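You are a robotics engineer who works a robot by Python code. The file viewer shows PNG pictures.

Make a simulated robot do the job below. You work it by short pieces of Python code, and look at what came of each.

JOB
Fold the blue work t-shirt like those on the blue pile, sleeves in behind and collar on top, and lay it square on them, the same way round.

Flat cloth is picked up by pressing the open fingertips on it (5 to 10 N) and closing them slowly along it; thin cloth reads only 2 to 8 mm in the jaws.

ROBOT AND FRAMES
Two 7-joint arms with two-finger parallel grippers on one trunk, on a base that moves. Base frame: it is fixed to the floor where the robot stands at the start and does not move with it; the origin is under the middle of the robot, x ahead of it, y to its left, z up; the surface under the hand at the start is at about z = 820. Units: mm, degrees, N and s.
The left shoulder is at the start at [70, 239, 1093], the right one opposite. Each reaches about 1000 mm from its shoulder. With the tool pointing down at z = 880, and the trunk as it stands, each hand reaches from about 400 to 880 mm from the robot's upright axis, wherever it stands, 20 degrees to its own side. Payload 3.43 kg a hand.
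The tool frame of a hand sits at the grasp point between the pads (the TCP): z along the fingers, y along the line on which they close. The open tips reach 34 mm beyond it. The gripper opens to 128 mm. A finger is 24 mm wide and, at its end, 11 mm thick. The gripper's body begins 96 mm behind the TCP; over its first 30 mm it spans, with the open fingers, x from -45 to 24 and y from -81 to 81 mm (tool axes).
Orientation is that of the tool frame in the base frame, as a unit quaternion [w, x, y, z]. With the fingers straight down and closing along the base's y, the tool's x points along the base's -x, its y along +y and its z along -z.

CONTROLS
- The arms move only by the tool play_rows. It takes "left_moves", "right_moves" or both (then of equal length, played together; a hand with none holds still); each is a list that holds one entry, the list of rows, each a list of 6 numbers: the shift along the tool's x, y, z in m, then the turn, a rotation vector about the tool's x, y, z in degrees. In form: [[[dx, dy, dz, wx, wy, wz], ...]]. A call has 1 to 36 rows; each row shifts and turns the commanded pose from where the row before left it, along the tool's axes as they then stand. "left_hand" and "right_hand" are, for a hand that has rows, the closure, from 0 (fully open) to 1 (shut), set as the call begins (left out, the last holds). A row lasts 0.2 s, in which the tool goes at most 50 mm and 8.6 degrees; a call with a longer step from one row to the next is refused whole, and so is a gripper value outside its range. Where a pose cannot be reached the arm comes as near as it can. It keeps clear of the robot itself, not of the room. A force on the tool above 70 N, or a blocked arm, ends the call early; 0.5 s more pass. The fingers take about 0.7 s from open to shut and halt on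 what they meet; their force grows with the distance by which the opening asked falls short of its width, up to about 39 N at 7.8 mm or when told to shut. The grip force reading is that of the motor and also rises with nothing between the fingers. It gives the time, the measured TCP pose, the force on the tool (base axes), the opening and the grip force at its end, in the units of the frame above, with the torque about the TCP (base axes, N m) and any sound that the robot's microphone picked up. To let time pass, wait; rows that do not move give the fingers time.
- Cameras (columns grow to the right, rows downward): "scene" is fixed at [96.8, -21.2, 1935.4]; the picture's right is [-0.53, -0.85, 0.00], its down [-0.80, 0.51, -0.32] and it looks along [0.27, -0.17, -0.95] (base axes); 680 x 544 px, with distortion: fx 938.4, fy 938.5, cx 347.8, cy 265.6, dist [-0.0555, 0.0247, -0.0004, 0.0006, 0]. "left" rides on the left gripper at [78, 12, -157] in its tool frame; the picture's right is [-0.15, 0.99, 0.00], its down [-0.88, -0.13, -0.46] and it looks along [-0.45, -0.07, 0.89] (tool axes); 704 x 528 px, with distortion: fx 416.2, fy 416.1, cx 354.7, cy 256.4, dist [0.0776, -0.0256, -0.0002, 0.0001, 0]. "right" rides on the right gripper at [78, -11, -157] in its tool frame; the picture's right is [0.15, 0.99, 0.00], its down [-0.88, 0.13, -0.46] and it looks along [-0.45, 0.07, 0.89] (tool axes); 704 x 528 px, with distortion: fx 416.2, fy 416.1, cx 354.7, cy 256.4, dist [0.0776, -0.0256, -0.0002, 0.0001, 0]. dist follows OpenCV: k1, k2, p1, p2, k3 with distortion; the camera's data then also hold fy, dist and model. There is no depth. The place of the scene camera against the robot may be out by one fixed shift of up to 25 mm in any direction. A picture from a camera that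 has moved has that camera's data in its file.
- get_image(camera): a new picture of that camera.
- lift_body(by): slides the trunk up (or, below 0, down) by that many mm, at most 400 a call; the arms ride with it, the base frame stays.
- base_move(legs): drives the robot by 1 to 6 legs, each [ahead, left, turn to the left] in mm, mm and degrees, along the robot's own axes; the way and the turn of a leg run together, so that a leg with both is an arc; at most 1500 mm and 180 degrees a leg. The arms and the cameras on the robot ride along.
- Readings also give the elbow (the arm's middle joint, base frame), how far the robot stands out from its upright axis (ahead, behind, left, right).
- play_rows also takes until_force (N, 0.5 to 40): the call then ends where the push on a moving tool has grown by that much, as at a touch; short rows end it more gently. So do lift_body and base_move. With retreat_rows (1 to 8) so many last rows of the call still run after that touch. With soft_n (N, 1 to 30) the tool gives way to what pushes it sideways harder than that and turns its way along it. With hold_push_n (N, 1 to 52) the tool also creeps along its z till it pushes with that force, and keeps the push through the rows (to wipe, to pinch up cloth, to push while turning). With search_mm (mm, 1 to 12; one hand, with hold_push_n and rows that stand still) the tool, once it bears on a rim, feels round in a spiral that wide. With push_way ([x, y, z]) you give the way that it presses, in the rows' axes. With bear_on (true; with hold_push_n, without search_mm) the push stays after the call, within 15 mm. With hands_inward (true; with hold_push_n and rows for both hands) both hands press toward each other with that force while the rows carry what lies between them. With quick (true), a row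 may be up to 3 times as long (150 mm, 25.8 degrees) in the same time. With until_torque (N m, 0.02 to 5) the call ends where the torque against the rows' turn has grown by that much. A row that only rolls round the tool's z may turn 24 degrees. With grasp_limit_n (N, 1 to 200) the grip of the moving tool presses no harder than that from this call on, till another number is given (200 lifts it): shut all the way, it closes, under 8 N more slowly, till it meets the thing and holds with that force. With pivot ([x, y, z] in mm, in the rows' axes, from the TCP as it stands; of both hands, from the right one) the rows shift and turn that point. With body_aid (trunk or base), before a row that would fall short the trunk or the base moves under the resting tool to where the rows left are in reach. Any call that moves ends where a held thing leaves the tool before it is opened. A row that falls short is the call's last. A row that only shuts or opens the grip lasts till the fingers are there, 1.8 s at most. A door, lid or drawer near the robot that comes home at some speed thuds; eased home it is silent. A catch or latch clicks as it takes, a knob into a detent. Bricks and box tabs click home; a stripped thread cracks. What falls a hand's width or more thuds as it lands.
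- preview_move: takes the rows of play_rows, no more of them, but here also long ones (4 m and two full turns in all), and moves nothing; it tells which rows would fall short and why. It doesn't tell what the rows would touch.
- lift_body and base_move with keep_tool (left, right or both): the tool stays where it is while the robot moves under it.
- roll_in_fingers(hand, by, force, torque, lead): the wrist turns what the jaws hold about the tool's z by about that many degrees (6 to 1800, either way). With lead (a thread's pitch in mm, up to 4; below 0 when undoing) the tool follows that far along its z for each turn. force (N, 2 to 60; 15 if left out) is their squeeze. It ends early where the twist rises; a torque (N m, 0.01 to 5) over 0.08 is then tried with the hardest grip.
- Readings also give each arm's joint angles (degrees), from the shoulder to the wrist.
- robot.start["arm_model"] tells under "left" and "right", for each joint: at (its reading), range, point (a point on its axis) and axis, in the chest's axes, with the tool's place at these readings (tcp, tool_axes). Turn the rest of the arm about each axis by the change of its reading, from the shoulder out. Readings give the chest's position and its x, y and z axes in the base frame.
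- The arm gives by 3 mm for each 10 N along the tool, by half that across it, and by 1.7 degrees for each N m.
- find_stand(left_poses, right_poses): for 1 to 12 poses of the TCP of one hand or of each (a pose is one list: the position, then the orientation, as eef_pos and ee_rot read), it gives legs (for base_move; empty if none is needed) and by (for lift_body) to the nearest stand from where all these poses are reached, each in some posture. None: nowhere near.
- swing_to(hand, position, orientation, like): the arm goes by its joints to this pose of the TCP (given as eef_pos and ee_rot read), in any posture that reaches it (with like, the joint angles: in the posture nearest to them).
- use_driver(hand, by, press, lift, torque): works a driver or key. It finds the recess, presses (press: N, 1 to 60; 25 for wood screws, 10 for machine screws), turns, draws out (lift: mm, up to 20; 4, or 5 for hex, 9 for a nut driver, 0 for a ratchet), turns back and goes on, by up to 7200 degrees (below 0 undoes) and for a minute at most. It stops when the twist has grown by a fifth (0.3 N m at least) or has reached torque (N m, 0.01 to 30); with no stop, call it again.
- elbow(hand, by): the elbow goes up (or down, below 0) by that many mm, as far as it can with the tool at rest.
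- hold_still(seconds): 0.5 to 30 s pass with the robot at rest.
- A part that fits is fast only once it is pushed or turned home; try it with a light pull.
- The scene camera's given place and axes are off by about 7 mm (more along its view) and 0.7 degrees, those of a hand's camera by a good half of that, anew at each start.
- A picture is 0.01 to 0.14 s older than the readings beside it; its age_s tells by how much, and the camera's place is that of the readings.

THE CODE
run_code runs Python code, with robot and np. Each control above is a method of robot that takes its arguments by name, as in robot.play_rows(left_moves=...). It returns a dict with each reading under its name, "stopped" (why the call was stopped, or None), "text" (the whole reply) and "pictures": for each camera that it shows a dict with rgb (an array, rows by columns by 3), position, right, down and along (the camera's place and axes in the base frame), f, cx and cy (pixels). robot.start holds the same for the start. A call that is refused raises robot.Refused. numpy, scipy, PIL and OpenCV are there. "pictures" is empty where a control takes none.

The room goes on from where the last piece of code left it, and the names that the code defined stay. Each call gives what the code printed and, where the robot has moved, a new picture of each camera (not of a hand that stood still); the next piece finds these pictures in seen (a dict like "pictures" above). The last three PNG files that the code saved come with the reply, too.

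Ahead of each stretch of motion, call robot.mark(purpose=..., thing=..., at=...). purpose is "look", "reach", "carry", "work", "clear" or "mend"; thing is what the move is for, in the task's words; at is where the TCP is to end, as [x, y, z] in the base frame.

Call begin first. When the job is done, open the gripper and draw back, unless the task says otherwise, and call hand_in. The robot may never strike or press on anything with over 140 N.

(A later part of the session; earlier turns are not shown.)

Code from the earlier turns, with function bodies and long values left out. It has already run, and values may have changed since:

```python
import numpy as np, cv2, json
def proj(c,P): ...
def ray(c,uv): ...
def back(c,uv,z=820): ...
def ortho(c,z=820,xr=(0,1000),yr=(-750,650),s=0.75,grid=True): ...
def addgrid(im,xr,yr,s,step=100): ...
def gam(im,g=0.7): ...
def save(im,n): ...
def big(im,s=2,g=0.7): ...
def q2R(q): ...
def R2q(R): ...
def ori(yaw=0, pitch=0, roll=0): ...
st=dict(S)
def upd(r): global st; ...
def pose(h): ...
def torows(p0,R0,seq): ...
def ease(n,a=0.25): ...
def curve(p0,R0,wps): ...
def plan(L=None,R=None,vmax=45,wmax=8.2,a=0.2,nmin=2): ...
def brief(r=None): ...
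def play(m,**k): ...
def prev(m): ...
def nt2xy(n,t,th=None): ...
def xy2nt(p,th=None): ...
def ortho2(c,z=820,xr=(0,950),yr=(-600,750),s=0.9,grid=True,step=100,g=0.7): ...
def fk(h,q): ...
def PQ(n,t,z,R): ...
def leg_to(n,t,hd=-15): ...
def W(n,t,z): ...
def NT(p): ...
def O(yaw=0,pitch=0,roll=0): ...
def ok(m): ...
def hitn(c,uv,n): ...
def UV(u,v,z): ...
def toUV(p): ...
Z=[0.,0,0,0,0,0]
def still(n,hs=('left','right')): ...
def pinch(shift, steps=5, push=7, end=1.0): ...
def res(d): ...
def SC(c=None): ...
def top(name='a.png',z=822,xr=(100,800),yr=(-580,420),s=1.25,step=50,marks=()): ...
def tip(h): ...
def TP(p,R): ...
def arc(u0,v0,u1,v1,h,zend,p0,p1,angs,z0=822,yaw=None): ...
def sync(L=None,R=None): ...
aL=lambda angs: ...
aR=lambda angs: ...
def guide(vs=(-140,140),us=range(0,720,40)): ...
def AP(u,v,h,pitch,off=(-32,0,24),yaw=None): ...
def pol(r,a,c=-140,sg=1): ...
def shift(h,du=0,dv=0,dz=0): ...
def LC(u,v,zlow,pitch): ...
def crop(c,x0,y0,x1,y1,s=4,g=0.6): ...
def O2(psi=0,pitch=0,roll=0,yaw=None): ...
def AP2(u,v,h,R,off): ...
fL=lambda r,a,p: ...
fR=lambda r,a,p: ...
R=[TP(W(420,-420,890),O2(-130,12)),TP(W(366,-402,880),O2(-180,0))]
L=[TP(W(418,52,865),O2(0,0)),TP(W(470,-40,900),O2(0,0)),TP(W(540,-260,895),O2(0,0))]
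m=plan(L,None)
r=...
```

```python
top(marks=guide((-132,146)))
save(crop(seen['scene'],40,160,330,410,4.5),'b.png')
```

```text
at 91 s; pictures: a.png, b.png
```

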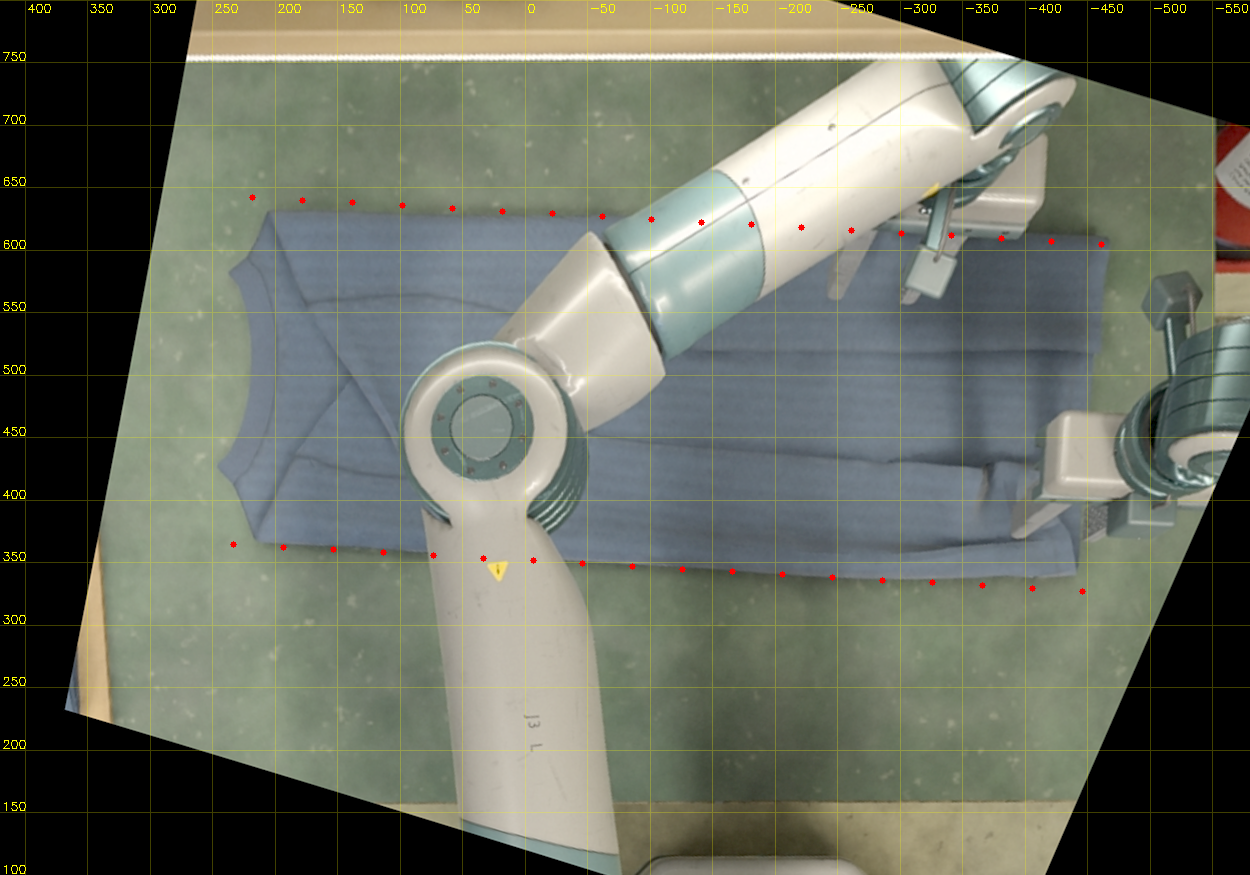

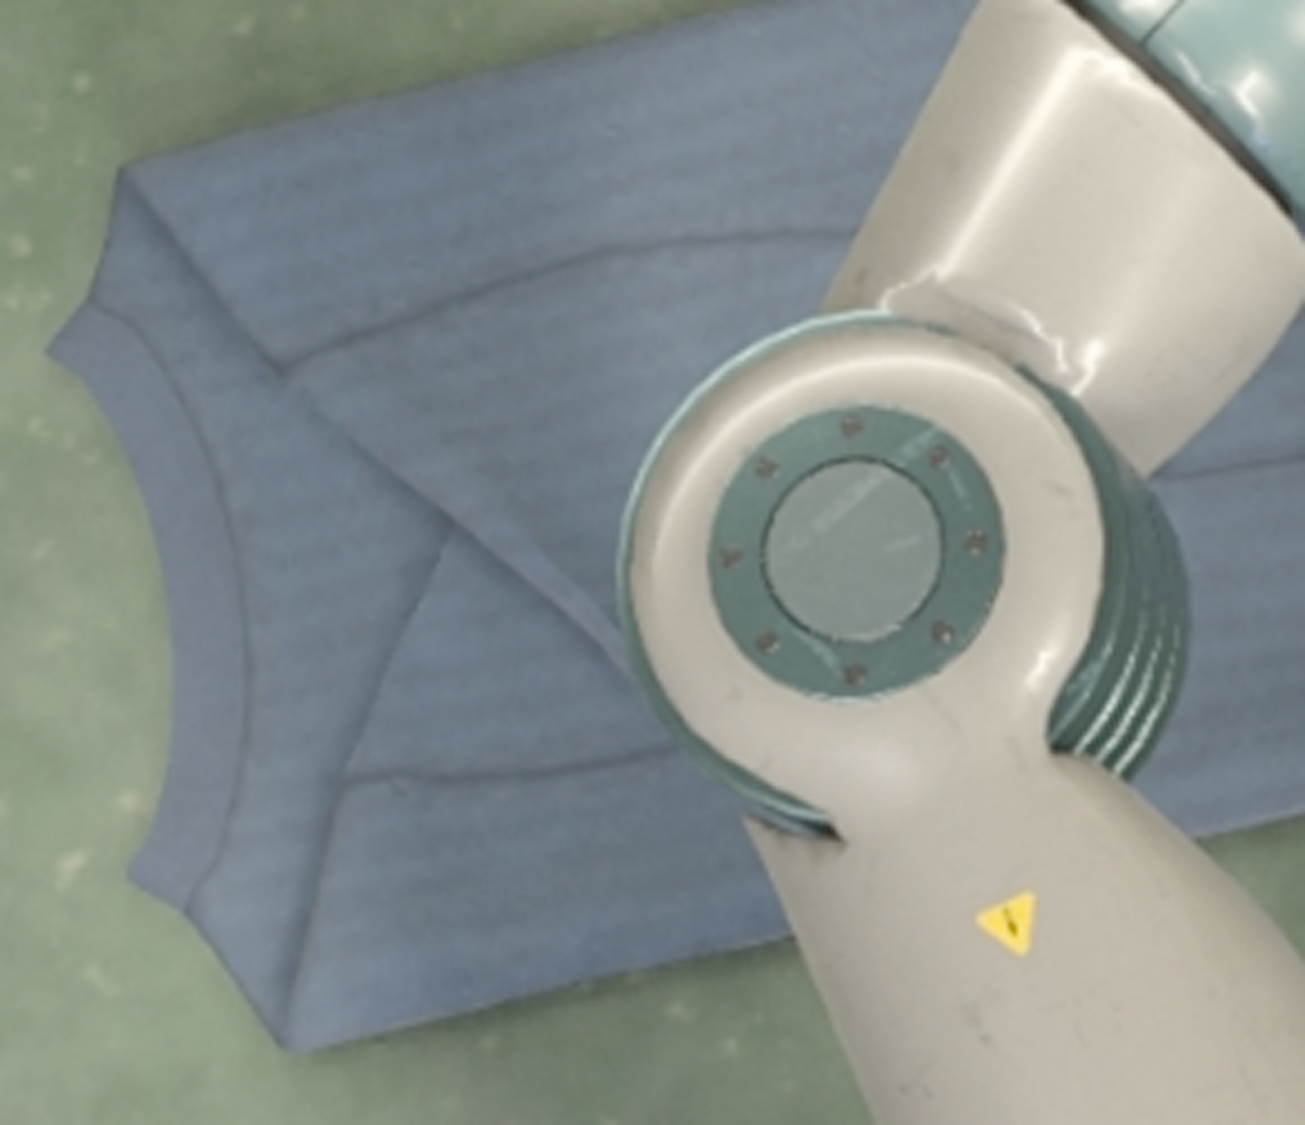

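```python
SA=2.0
L=[TP(W(578,-415,872),O2(0,5)),TP(W(585,-428,850),O2(0,6)),TP(W(585,-428,833),O2(0,6))]
R=[TP(W(365,-404,860),O2(-180)),TP(W(364,-404,836),O2(-180))]
m=plan(L,R,vmax=36)
if ok(m):
    r=play(m);brief(r)
    r=play(still(6),hold_push_n=7);brief(r)
```

```text
9 rows; every row is in reach
stopped: None
left [ 452.  -564.3  866.4] [ 0.051  0.146  0.988 -0.006] F [0.4, -0.4, 0.2] open 42.7 grip 0.0 elb [271.0, -254.0, 1093.0] J [89.7, -13.5, -86.2, 40.6, -98.0, 88.5, -128.1]
right [ 247.4 -483.3  869.7] [-0.002  0.988 -0.151  0.   ] F [-0.1, -0.1, 0.3] open 43.2 grip 0.1 elb [91.0, -759.0, 1226.0] J [112.3, 29.8, -116.3, 118.3, -79.3, 68.3, 84.6]
t 94.6 base [-219.8, -235.0, -15.0] chest [-214.8, -239.0, 1093.0]
stopped: None
left [ 452.1 -564.   859.8] [ 0.052  0.145  0.988 -0.006] F [-0.5, -0.7, 5.4] open 42.7 grip 0.0 elb [271.0, -254.0, 1089.0] J [89.2, -13.5, -86.5, 40.4, -98.3, 88.0, -128.1]
right [ 247.8 -483.3  861.3] [-0.002  0.988 -0.151  0.   ] F [0.9, -0.2, 3.9] open 43.2 grip 0.0 elb [93.0, -760.0, 1221.0] J [111.4, 29.8, -116.6, 118.1, -80.4, 67.8, 84.9]
t 96.3 base [-219.8, -235.0, -15.0] chest [-215.5, -238.8, 1093.1]
at 96 s; pictures: scene, right, left
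```

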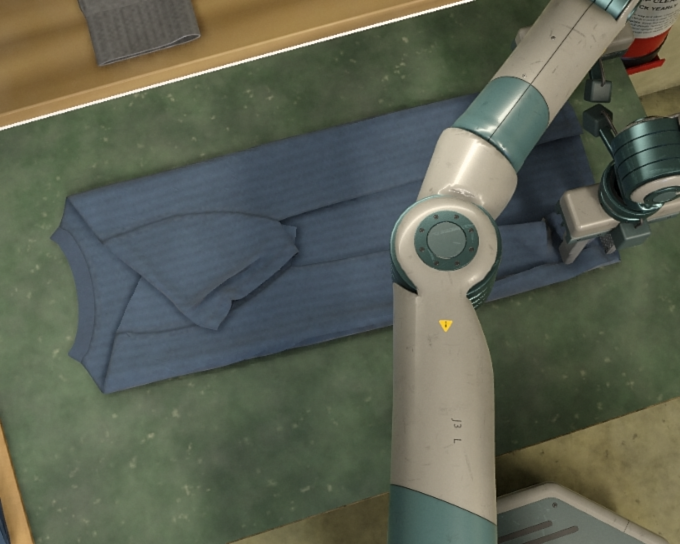

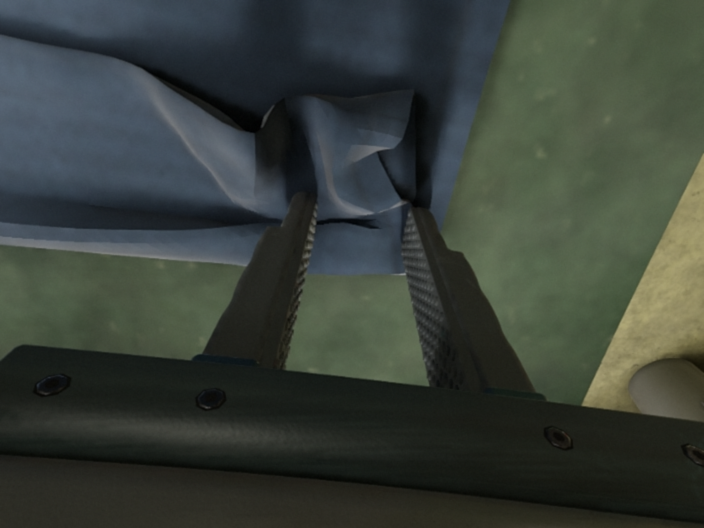

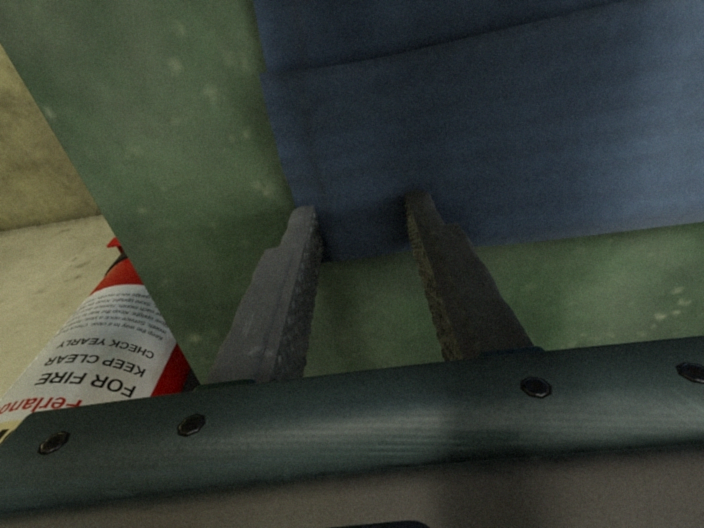

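```python
def pinch(shift,steps=4,push=7,final=6):
    o={h:st[h+'_opening'] for h in shift}
    for i in range(1,steps+1):
        kw={}
        for h,s in shift.items():
            tgt=o[h]-(o[h]-final)*i/steps
            kw[h+'_hand']=1.0 if i==steps else float(1-tgt/128)
            kw[h+'_moves']=[[[0,float(s*(o[h]-final)/steps/1000),0,0,0,0]]+([Z,Z] if i==steps else [])]
        r=upd(robot.play_rows(hold_push_n=push,**kw))
        print(i,st['time'],r['stopped'],[(st[h+'_opening'],st[h+'_grip_force'],st[h+'_ft_force'],st[h+'_eef_pos'][2]) for h in shift])
robot.mark(purpose='work',thing='pinch up the hem of the blue work t-shirt',at=list(map(float,W(585,-409,859))))
r=play(still(3),hold_push_n=8);print(st['left_ft_force'],st['right_ft_force'])
pinch({'left':0.5,'right':-0.5},push=8,final=8);brief()
print(NT(tip('left')),NT(tip('right')))
```

```text
[-1.4, 0.1, 7.4] [1.2, 0.4, 6.0]
1 98.8 None [(32.7, 0.2, [-0.3, -3.0, 5.9], 859.1), (33.2, 0.1, [-1.0, -2.6, 6.8], 859.7)]
2 100.2 None [(23.2, 1.3, [-0.3, -3.0, 7.3], 858.8), (25.9, 0.0, [-0.5, -2.6, 7.9], 859.5)]
3 101.3 None [(15.7, 1.1, [-1.1, -3.5, 7.4], 858.8), (15.9, 1.0, [-1.1, -3.1, 8.1], 859.5)]
4 102.3 None [(7.3, 8.4, [-1.0, -3.2, 8.7], 858.9), (3.0, 36.6, [-0.8, -3.0, 7.3], 859.7)]
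left [ 456.7 -549.2  858.9] [ 0.053  0.148  0.988 -0.01 ] F [-1.0, -3.2, 8.7] open 7.3 grip 8.4 elb [283.0, -233.0, 1088.0] J [88.9, -10.3, -86.6, 45.0, -98.3, 87.7, -127.1]
right [ 252.4 -467.7  859.7] [ 0.     0.989 -0.149 -0.002] F [-0.8, -3.0, 7.3] open 3.0 grip 36.6 elb [105.0, -746.0, 1219.0] J [110.7, 27.4, -115.9, 116.8, -80.0, 68.0, 85.7]
t 102.3 base [-219.8, -235.0, -15.0] chest [-216.3, -238.9, 1093.1]
[ 586.9323993  -412.55217091  825.09762287] [ 364.7142244  -386.45281568  825.70027191]
at 102 s; pictures: scene, right, left
```

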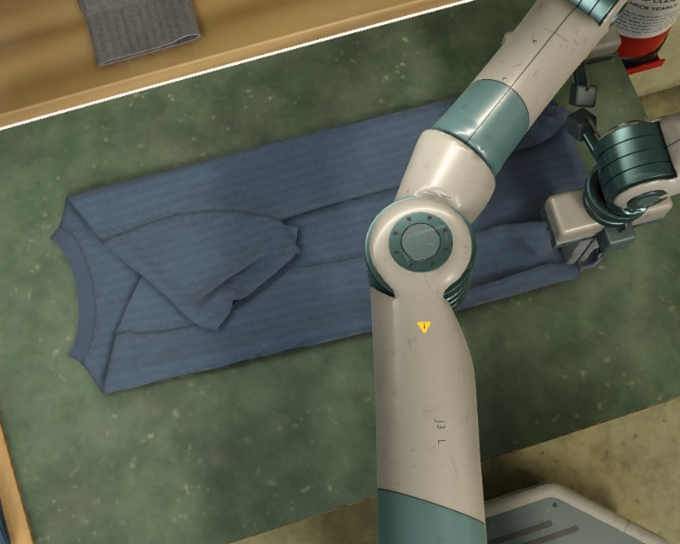

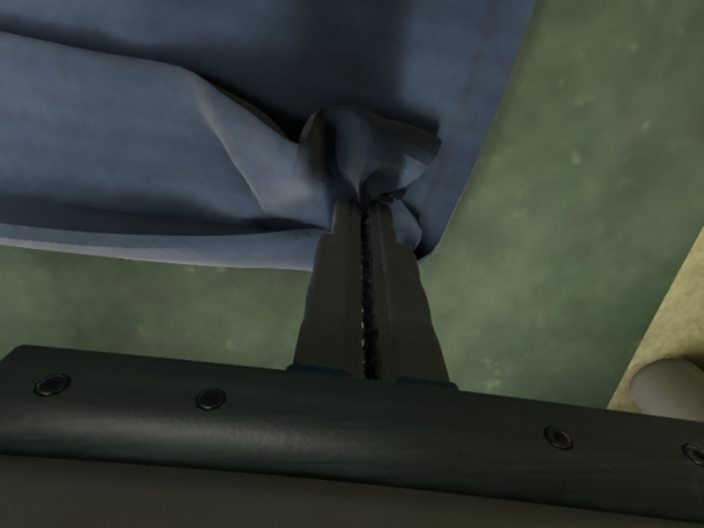

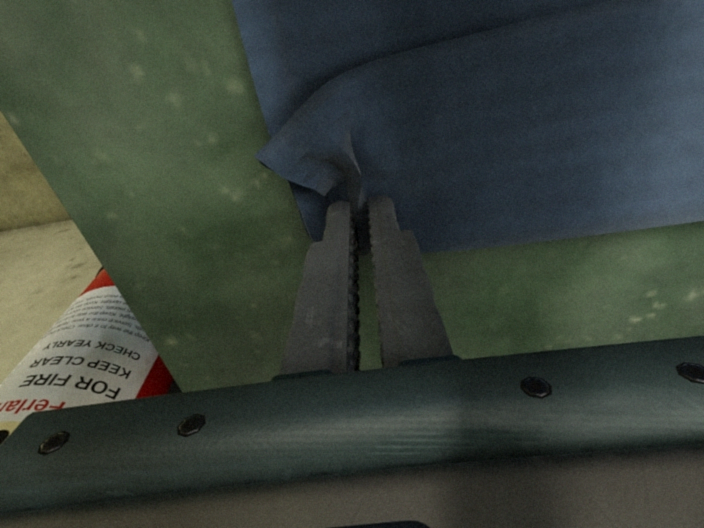

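```python
L=[TP(W(587,-408,845),O2(0,6)),TP(W(587,-385,880),O2(0,6))]
R=[TP(W(364,-382,845),O2(-180)),TP(W(364,-360,880),O2(-180))]
m=plan(L,R,vmax=16)
robot.mark(purpose='work',thing='fold the hem of the blue work t-shirt up to the shoulders',at=list(map(float,W(605,156,875))))
r=play(m);brief(r)
```

```text
stopped: None
left [ 464.2 -521.8  909.4] [ 0.052  0.148  0.988 -0.008] F [-0.1, -0.6, -0.5] open 3.8 grip 39.0 elb [297.0, -205.0, 1117.0] J [92.8, -6.1, -84.9, 50.4, -96.0, 91.7, -126.1]
right [ 258.3 -440.3  910.3] [ 0.002  0.989 -0.148  0.002] F [0.2, -0.3, -0.3] open 2.7 grip 36.6 elb [108.0, -726.0, 1248.0] J [114.4, 24.7, -111.7, 115.4, -74.5, 71.5, 86.3]
t 103.7 base [-219.8, -234.9, -15.0] chest [-214.6, -238.6, 1093.0]
at 104 s; pictures: scene, right, left
```

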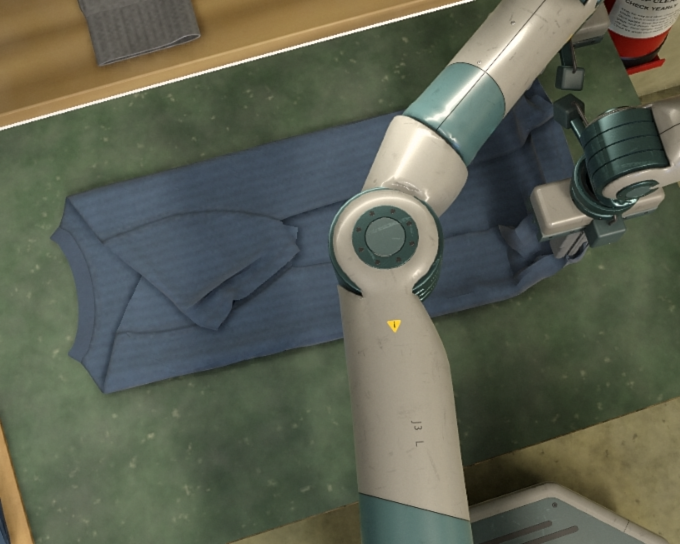

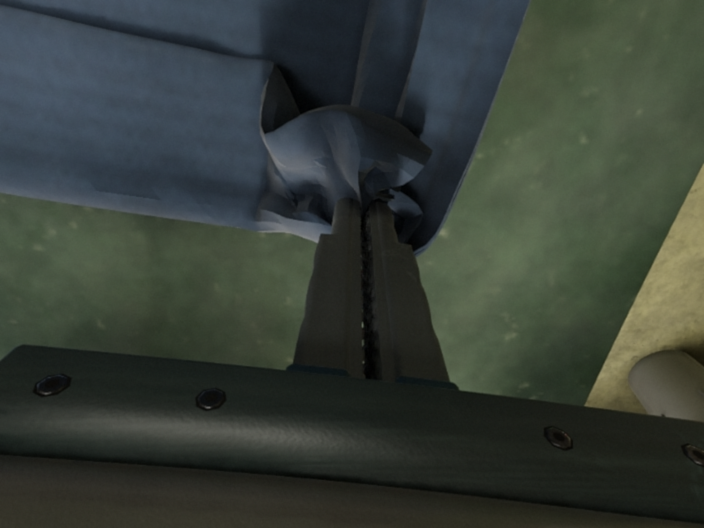

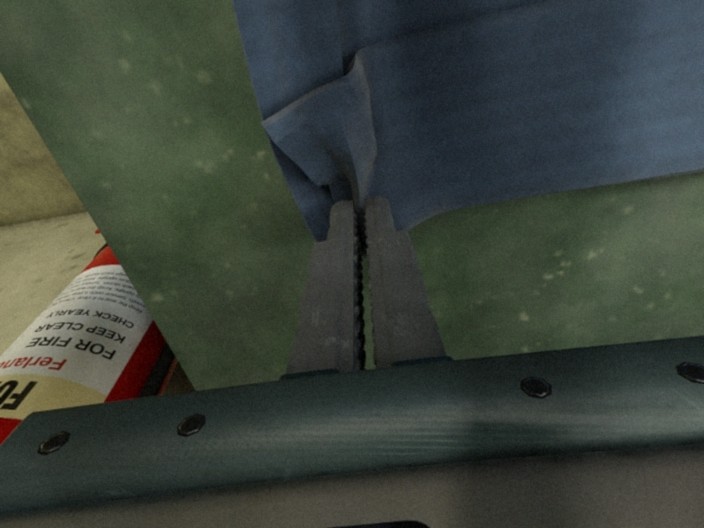

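```python
save(crop(seen['scene'],470,60,680,330,4.5),'a.png');save(big(seen['right']['rgb'],2,0.5),'b.png');save(big(seen['left']['rgb'],2,0.5),'c.png')
```

```text
at 104 s; pictures: a.png, b.png, c.png
```

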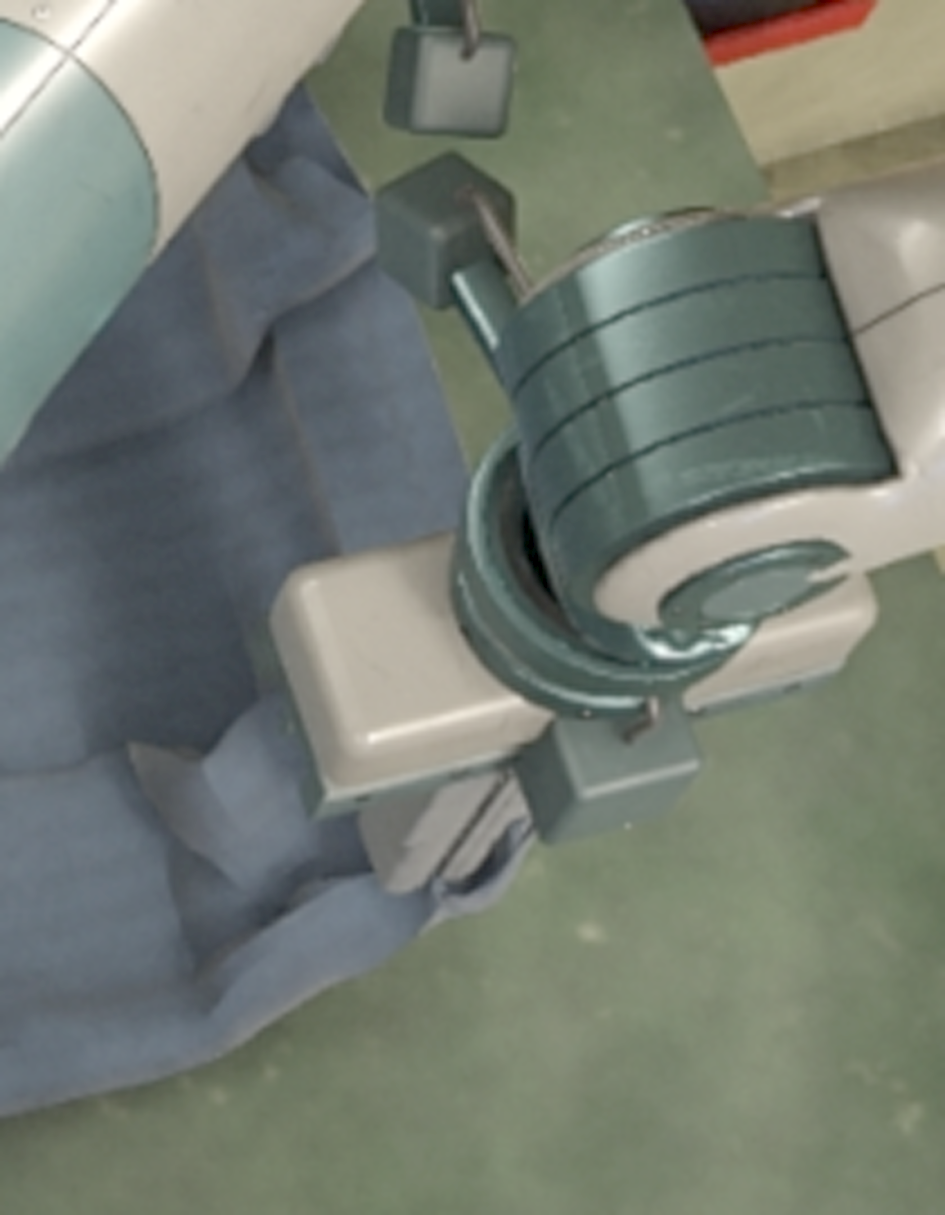

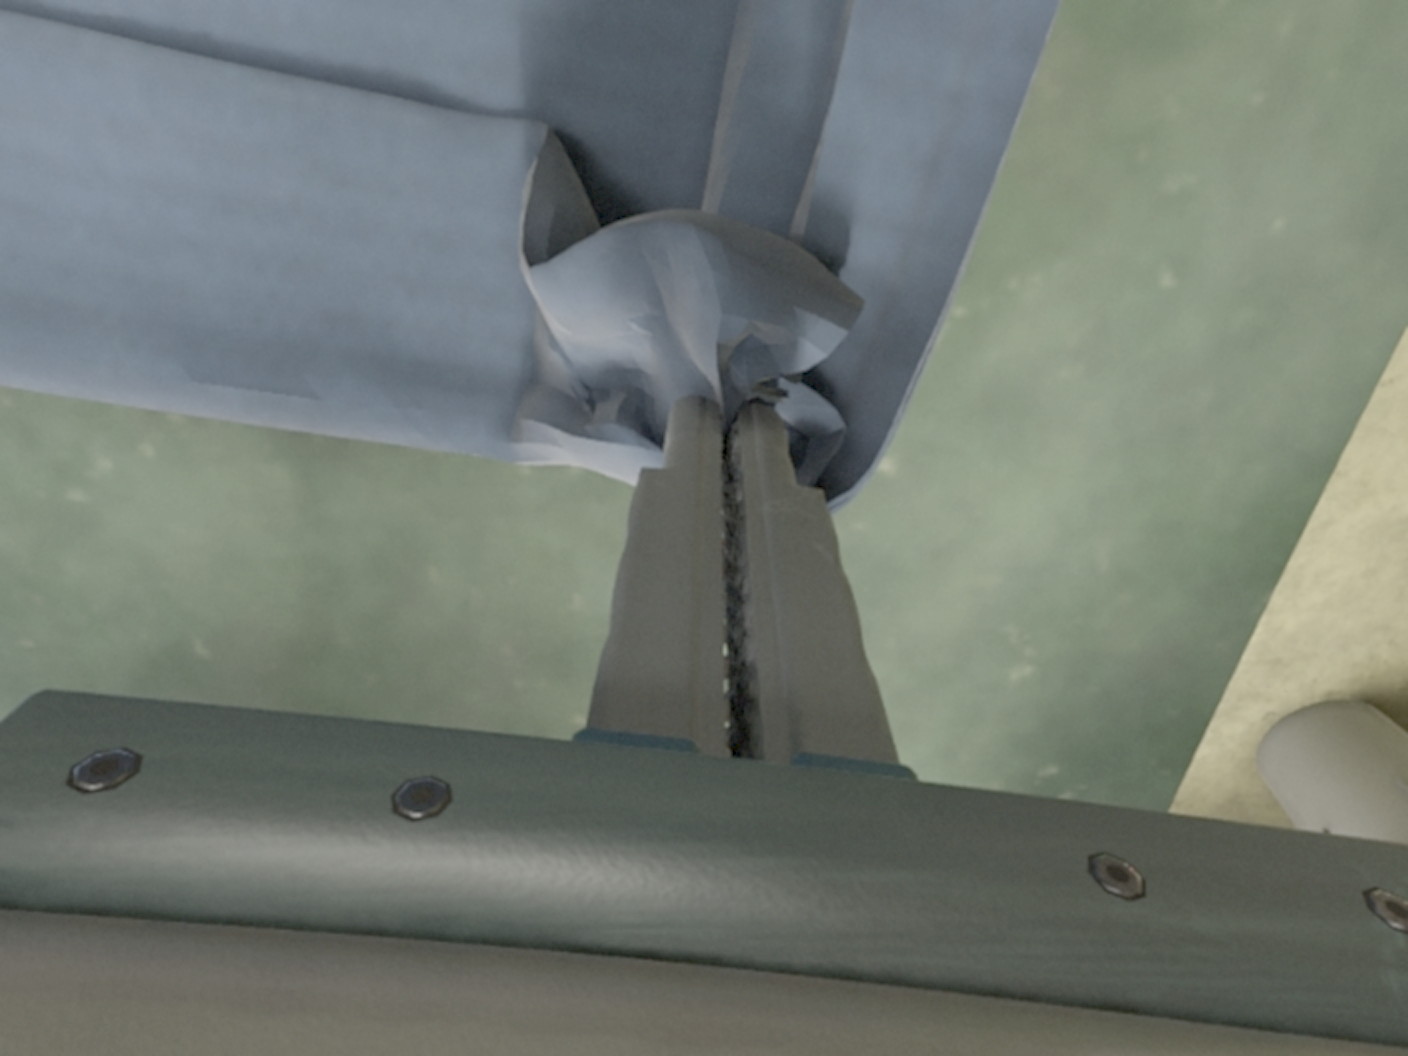

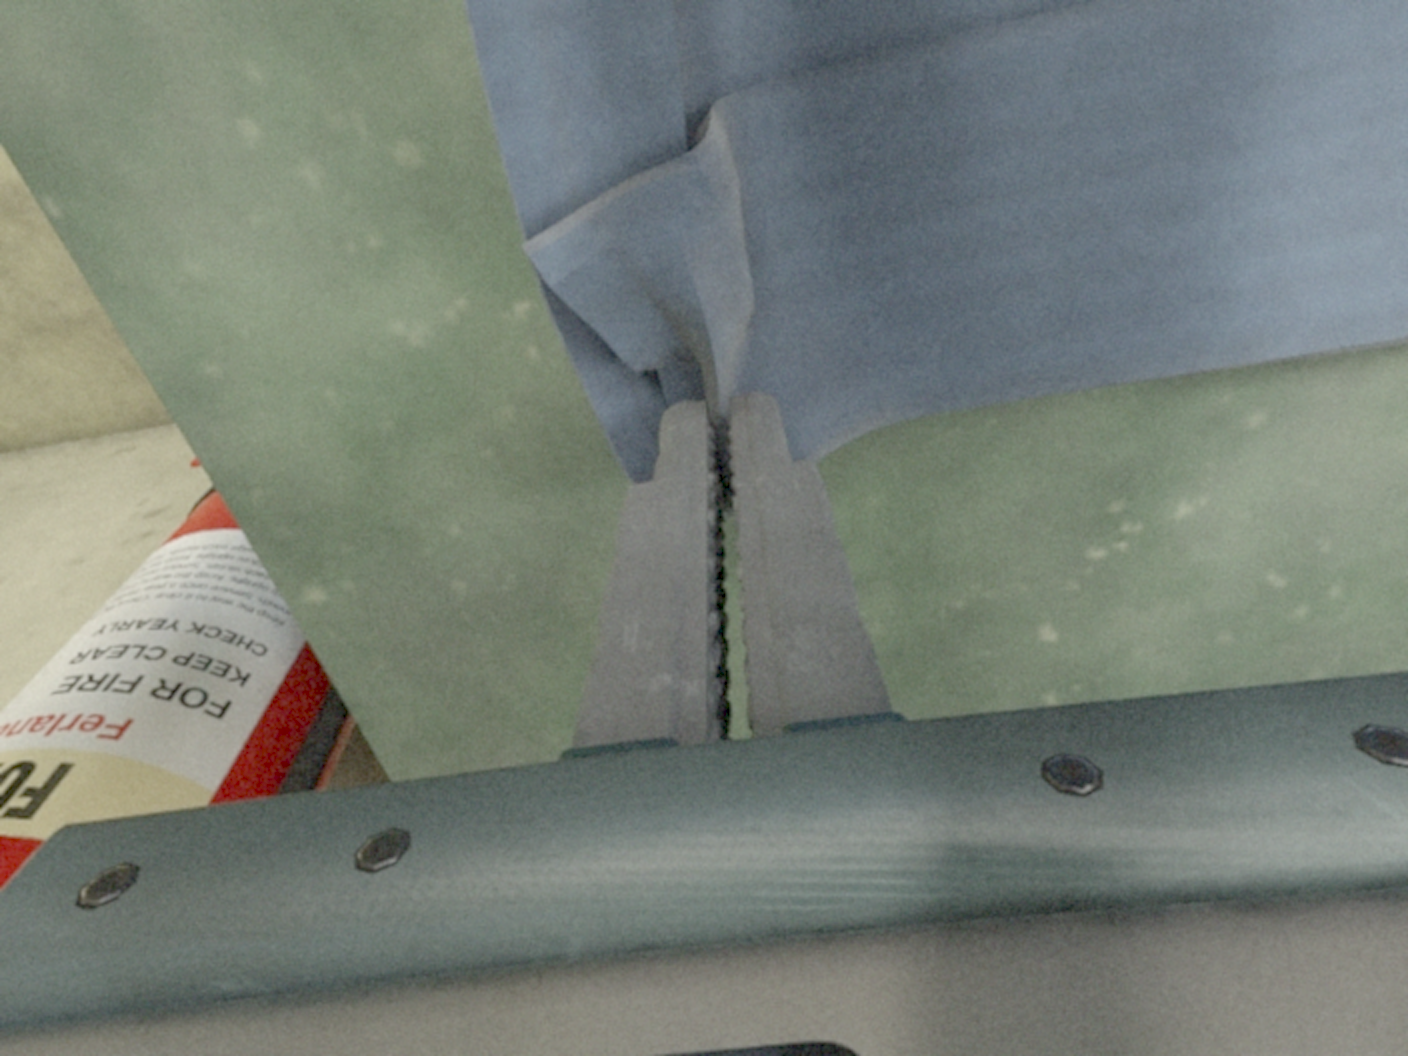

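```python
H=np.array([475.5,-452.5]);SA=2.0
eu=np.array([np.sin(np.radians(SA)),np.cos(np.radians(SA))]);ev=np.array([eu[1],-eu[0]])
print(toUV(tip('left')),toUV(tip('right')))
vL=109.;vR=-115.
L=[TP(UV(110,vL,922),O2(0,5)),TP(UV(165,vL,940),O2(0,3))]
R=[TP(UV(122,vR,922),O2(-180)),TP(UV(170,vR,940),O2(-180))]
m=plan(L,R,vmax=28)
if ok(m):
    r=play(m);brief(r)
    r=upd(robot.base_move(legs=[[12.5,350,0]]));brief(r)
print(toUV(tip('left')),toUV(tip('right')))
```

```text
[ 72.33220864 109.04501826] [  89.97383459 -115.10299722]
5 rows; every row is in reach
stopped: None
left [ 493.3 -433.6  974.3] [ 0.025  0.148  0.989 -0.002] F [-0.2, -0.5, -0.4] open 3.8 grip 38.7 elb [319.0, -136.0, 1151.0] J [97.2, 3.5, -82.4, 55.7, -91.1, 98.8, -129.9]
right [ 281.9 -363.9  974.7] [-0.003  0.989 -0.148 -0.001] F [0.1, -0.3, 0.0] open 2.7 grip 36.3 elb [131.0, -661.0, 1284.0] J [118.1, 15.2, -106.1, 106.0, -65.7, 75.4, 86.1]
t 106.9 base [-219.8, -235.0, -15.0] chest [-214.3, -238.0, 1092.8]
stopped: None
left [595.  -96.3 974.3] [ 0.025  0.147  0.989 -0.002] F [-0.2, 0.0, -0.1] open 3.8 grip 39.1 elb [420.0, 200.0, 1151.0] J [97.2, 3.5, -82.4, 55.6, -91.2, 98.8, -130.0]
right [383.5 -26.8 974.6] [-0.003  0.989 -0.147 -0.001] F [0.6, -0.3, -0.2] open 2.7 grip 36.5 elb [233.0, -324.0, 1283.0] J [118.0, 15.2, -106.1, 105.9, -65.7, 75.4, 86.0]
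t 109.6 base [-119.7, 101.1, -14.4] chest [-113.3, 98.2, 1092.8]
[517.61672455 107.85485957] [ 522.31687418 -116.52149631]
at 110 s; pictures: scene, right, left
```

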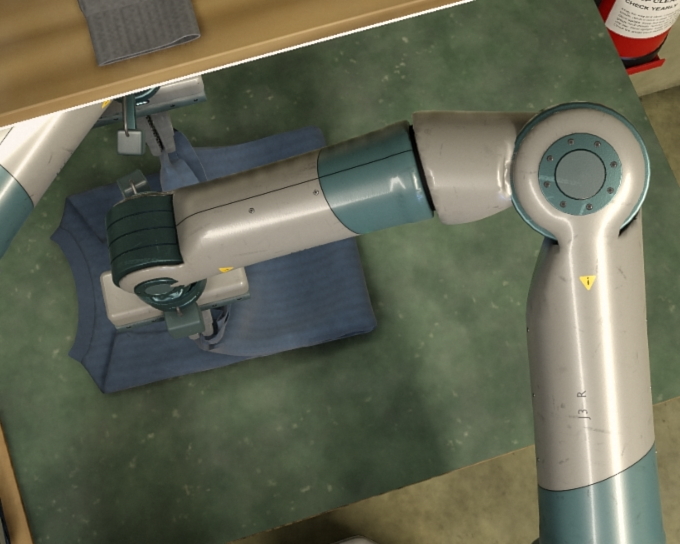

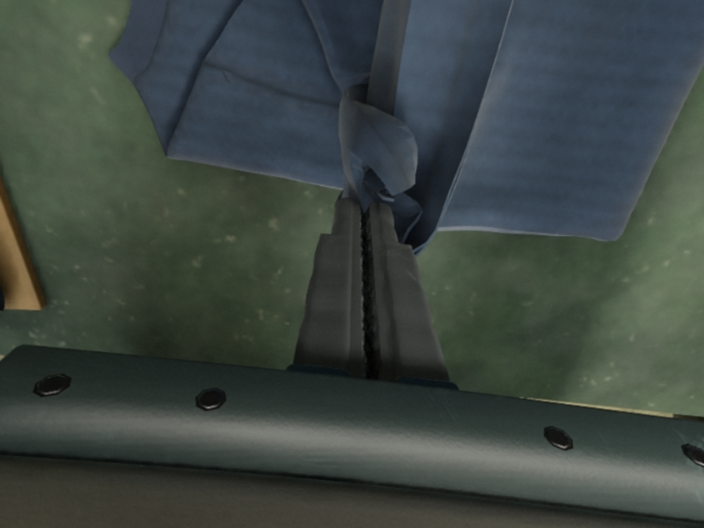

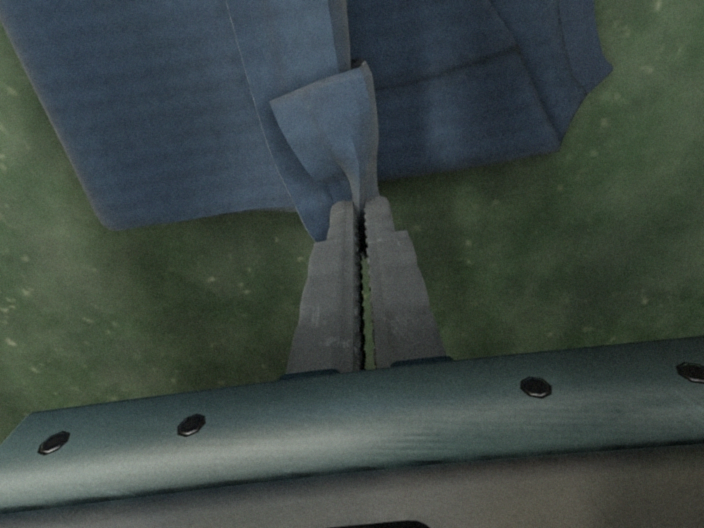

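```python
top(marks=guide((-135,135)))
save(ortho2(seen['left'],826,(440,720),(-200,300),2.2,step=50),'b.png')
save(ortho2(seen['right'],826,(200,520),(-200,400),2.0,step=50),'c.png')
```

```text
at 110 s; pictures: a.png, b.png, c.png
```

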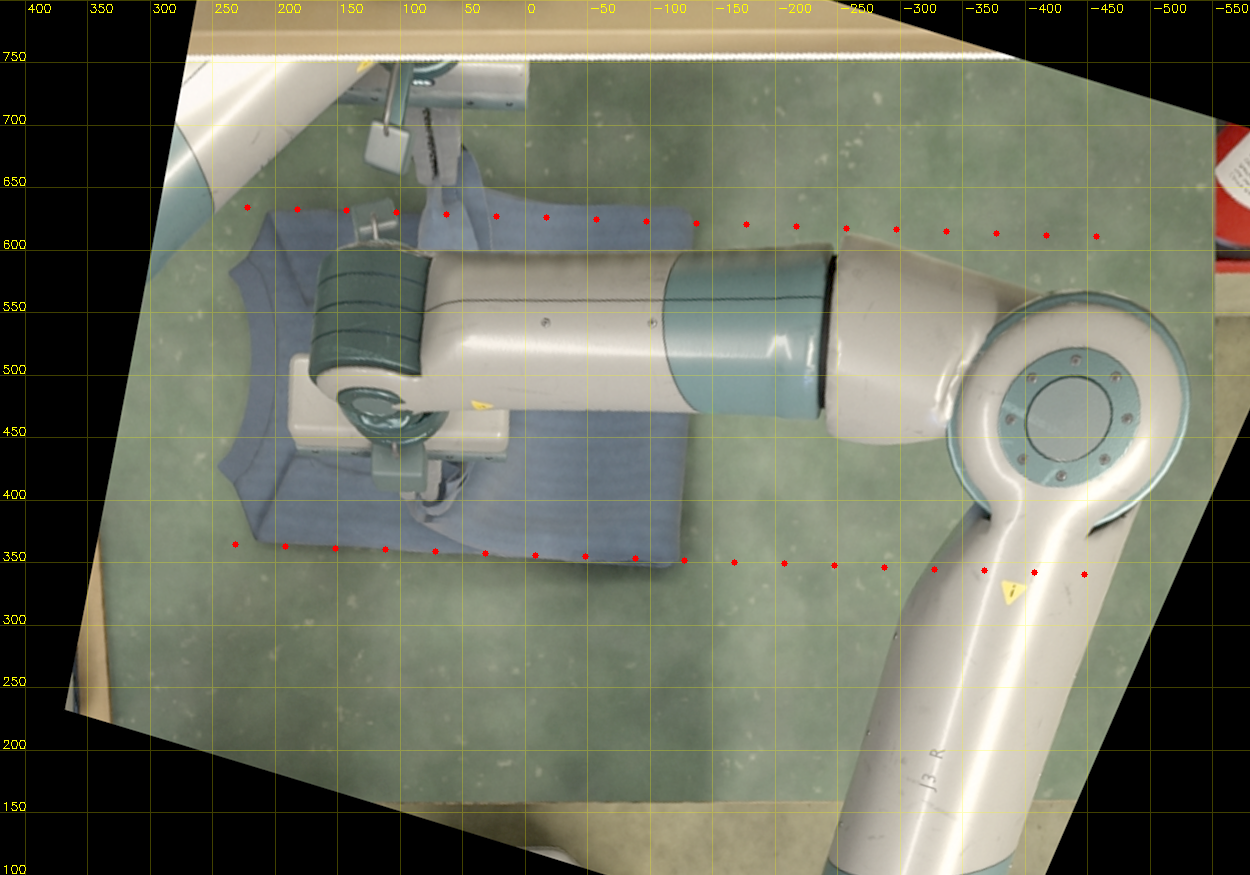

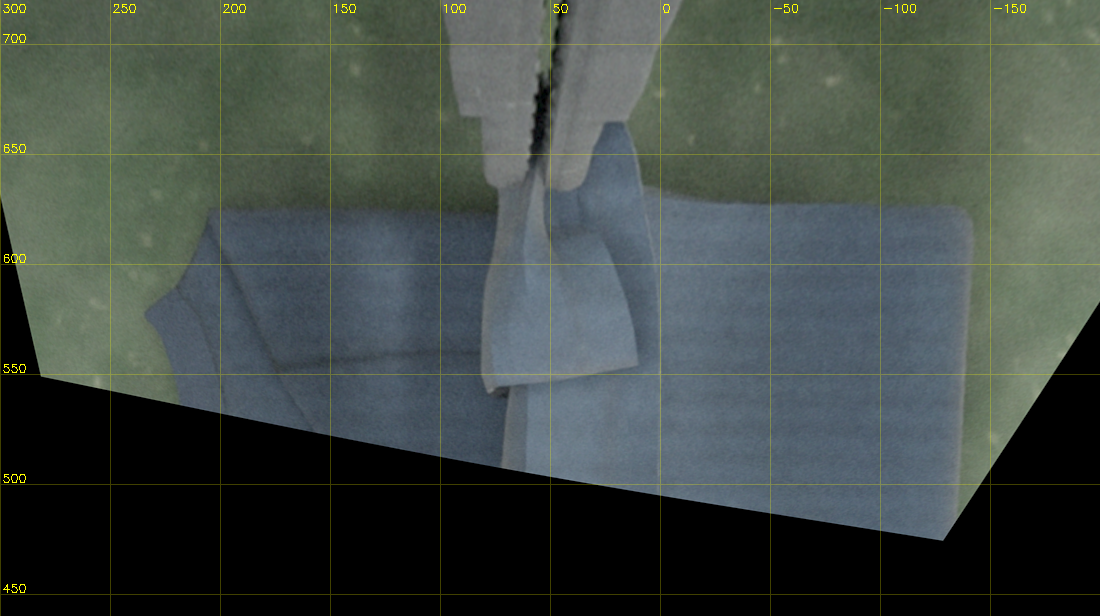

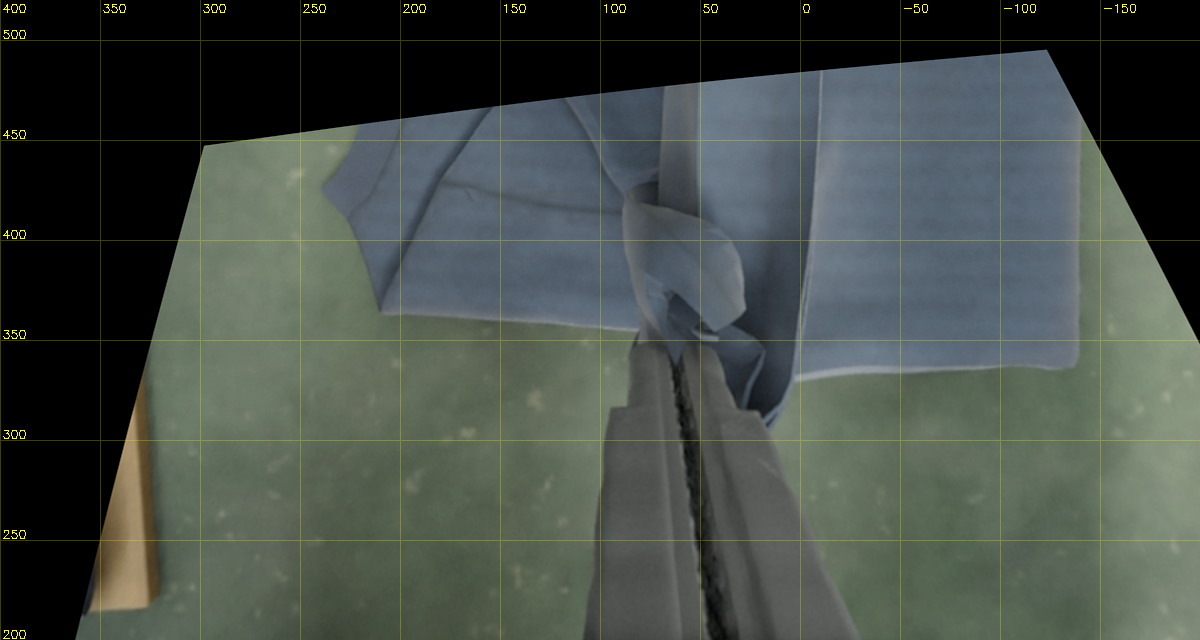

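```python
uR_=594;uL_=612
L=[TP(UV(uL_-55,vL,922),O2(0,2,-8)),TP(UV(uL_-26,vL,890),O2(0,0,-17)),TP(UV(uL_-7,vL,860),O2(0,0,-25)),TP(UV(uL_,vL,843),O2(0,0,-28))]
R=[TP(UV(uR_-47,vR,922),O2(-180,0,-8)),TP(UV(uR_-24,vR,890),O2(-180,0,-17)),TP(UV(uR_-7,vR,860),O2(-180,0,-25)),TP(UV(uR_,vR,843),O2(-180,0,-28))]
m=plan(L,R,vmax=20,wmax=4)
if ok(m):
    r=play(m);brief(r)
```

```text
10 rows; every row is in reach
stopped: None
left [629.7   9.4 873.2] [-0.035  0.144  0.959 -0.242] F [0.4, -1.6, 1.9] open 3.8 grip 38.9 elb [432.0, 364.0, 1035.0] J [80.2, 25.4, -70.9, 66.7, -81.8, 82.6, -143.4]
right [410.3  57.3 873.5] [ 0.24   0.96  -0.144 -0.033] F [-0.2, 0.3, 0.9] open 2.7 grip 36.5 elb [298.0, -114.0, 1220.0] J [110.2, -14.8, -117.1, 80.0, -64.8, 91.7, 86.5]
t 112.6 base [-119.7, 101.2, -14.4] chest [-113.2, 99.7, 1092.8]
at 113 s; pictures: scene, right, left
```

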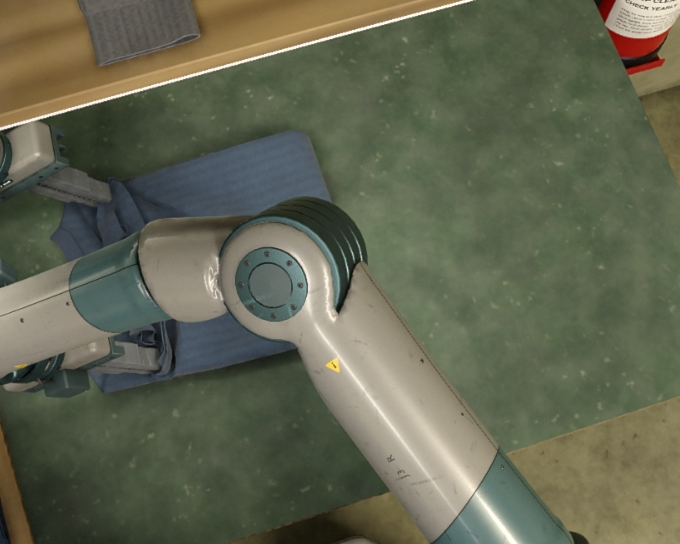

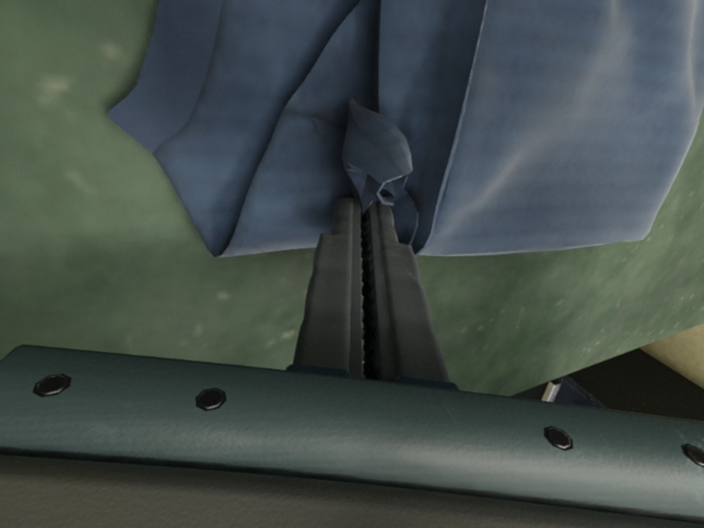

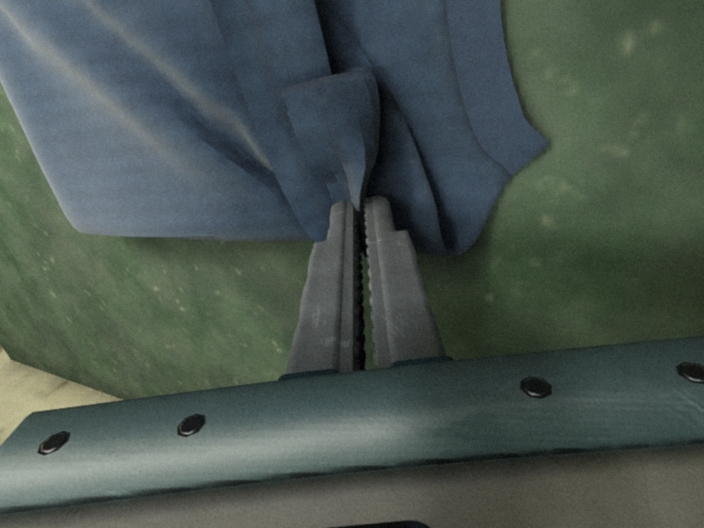

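```python
top(xr=(150,750),yr=(-250,400),s=1.8)
save(ortho2(seen['left'],830,(440,720),(-200,300),2.2,step=50),'b.png')
save(ortho2(seen['right'],830,(250,520),(-200,350),2.0,step=50),'c.png')
```

```text
at 113 s; pictures: a.png, b.png, c.png
```

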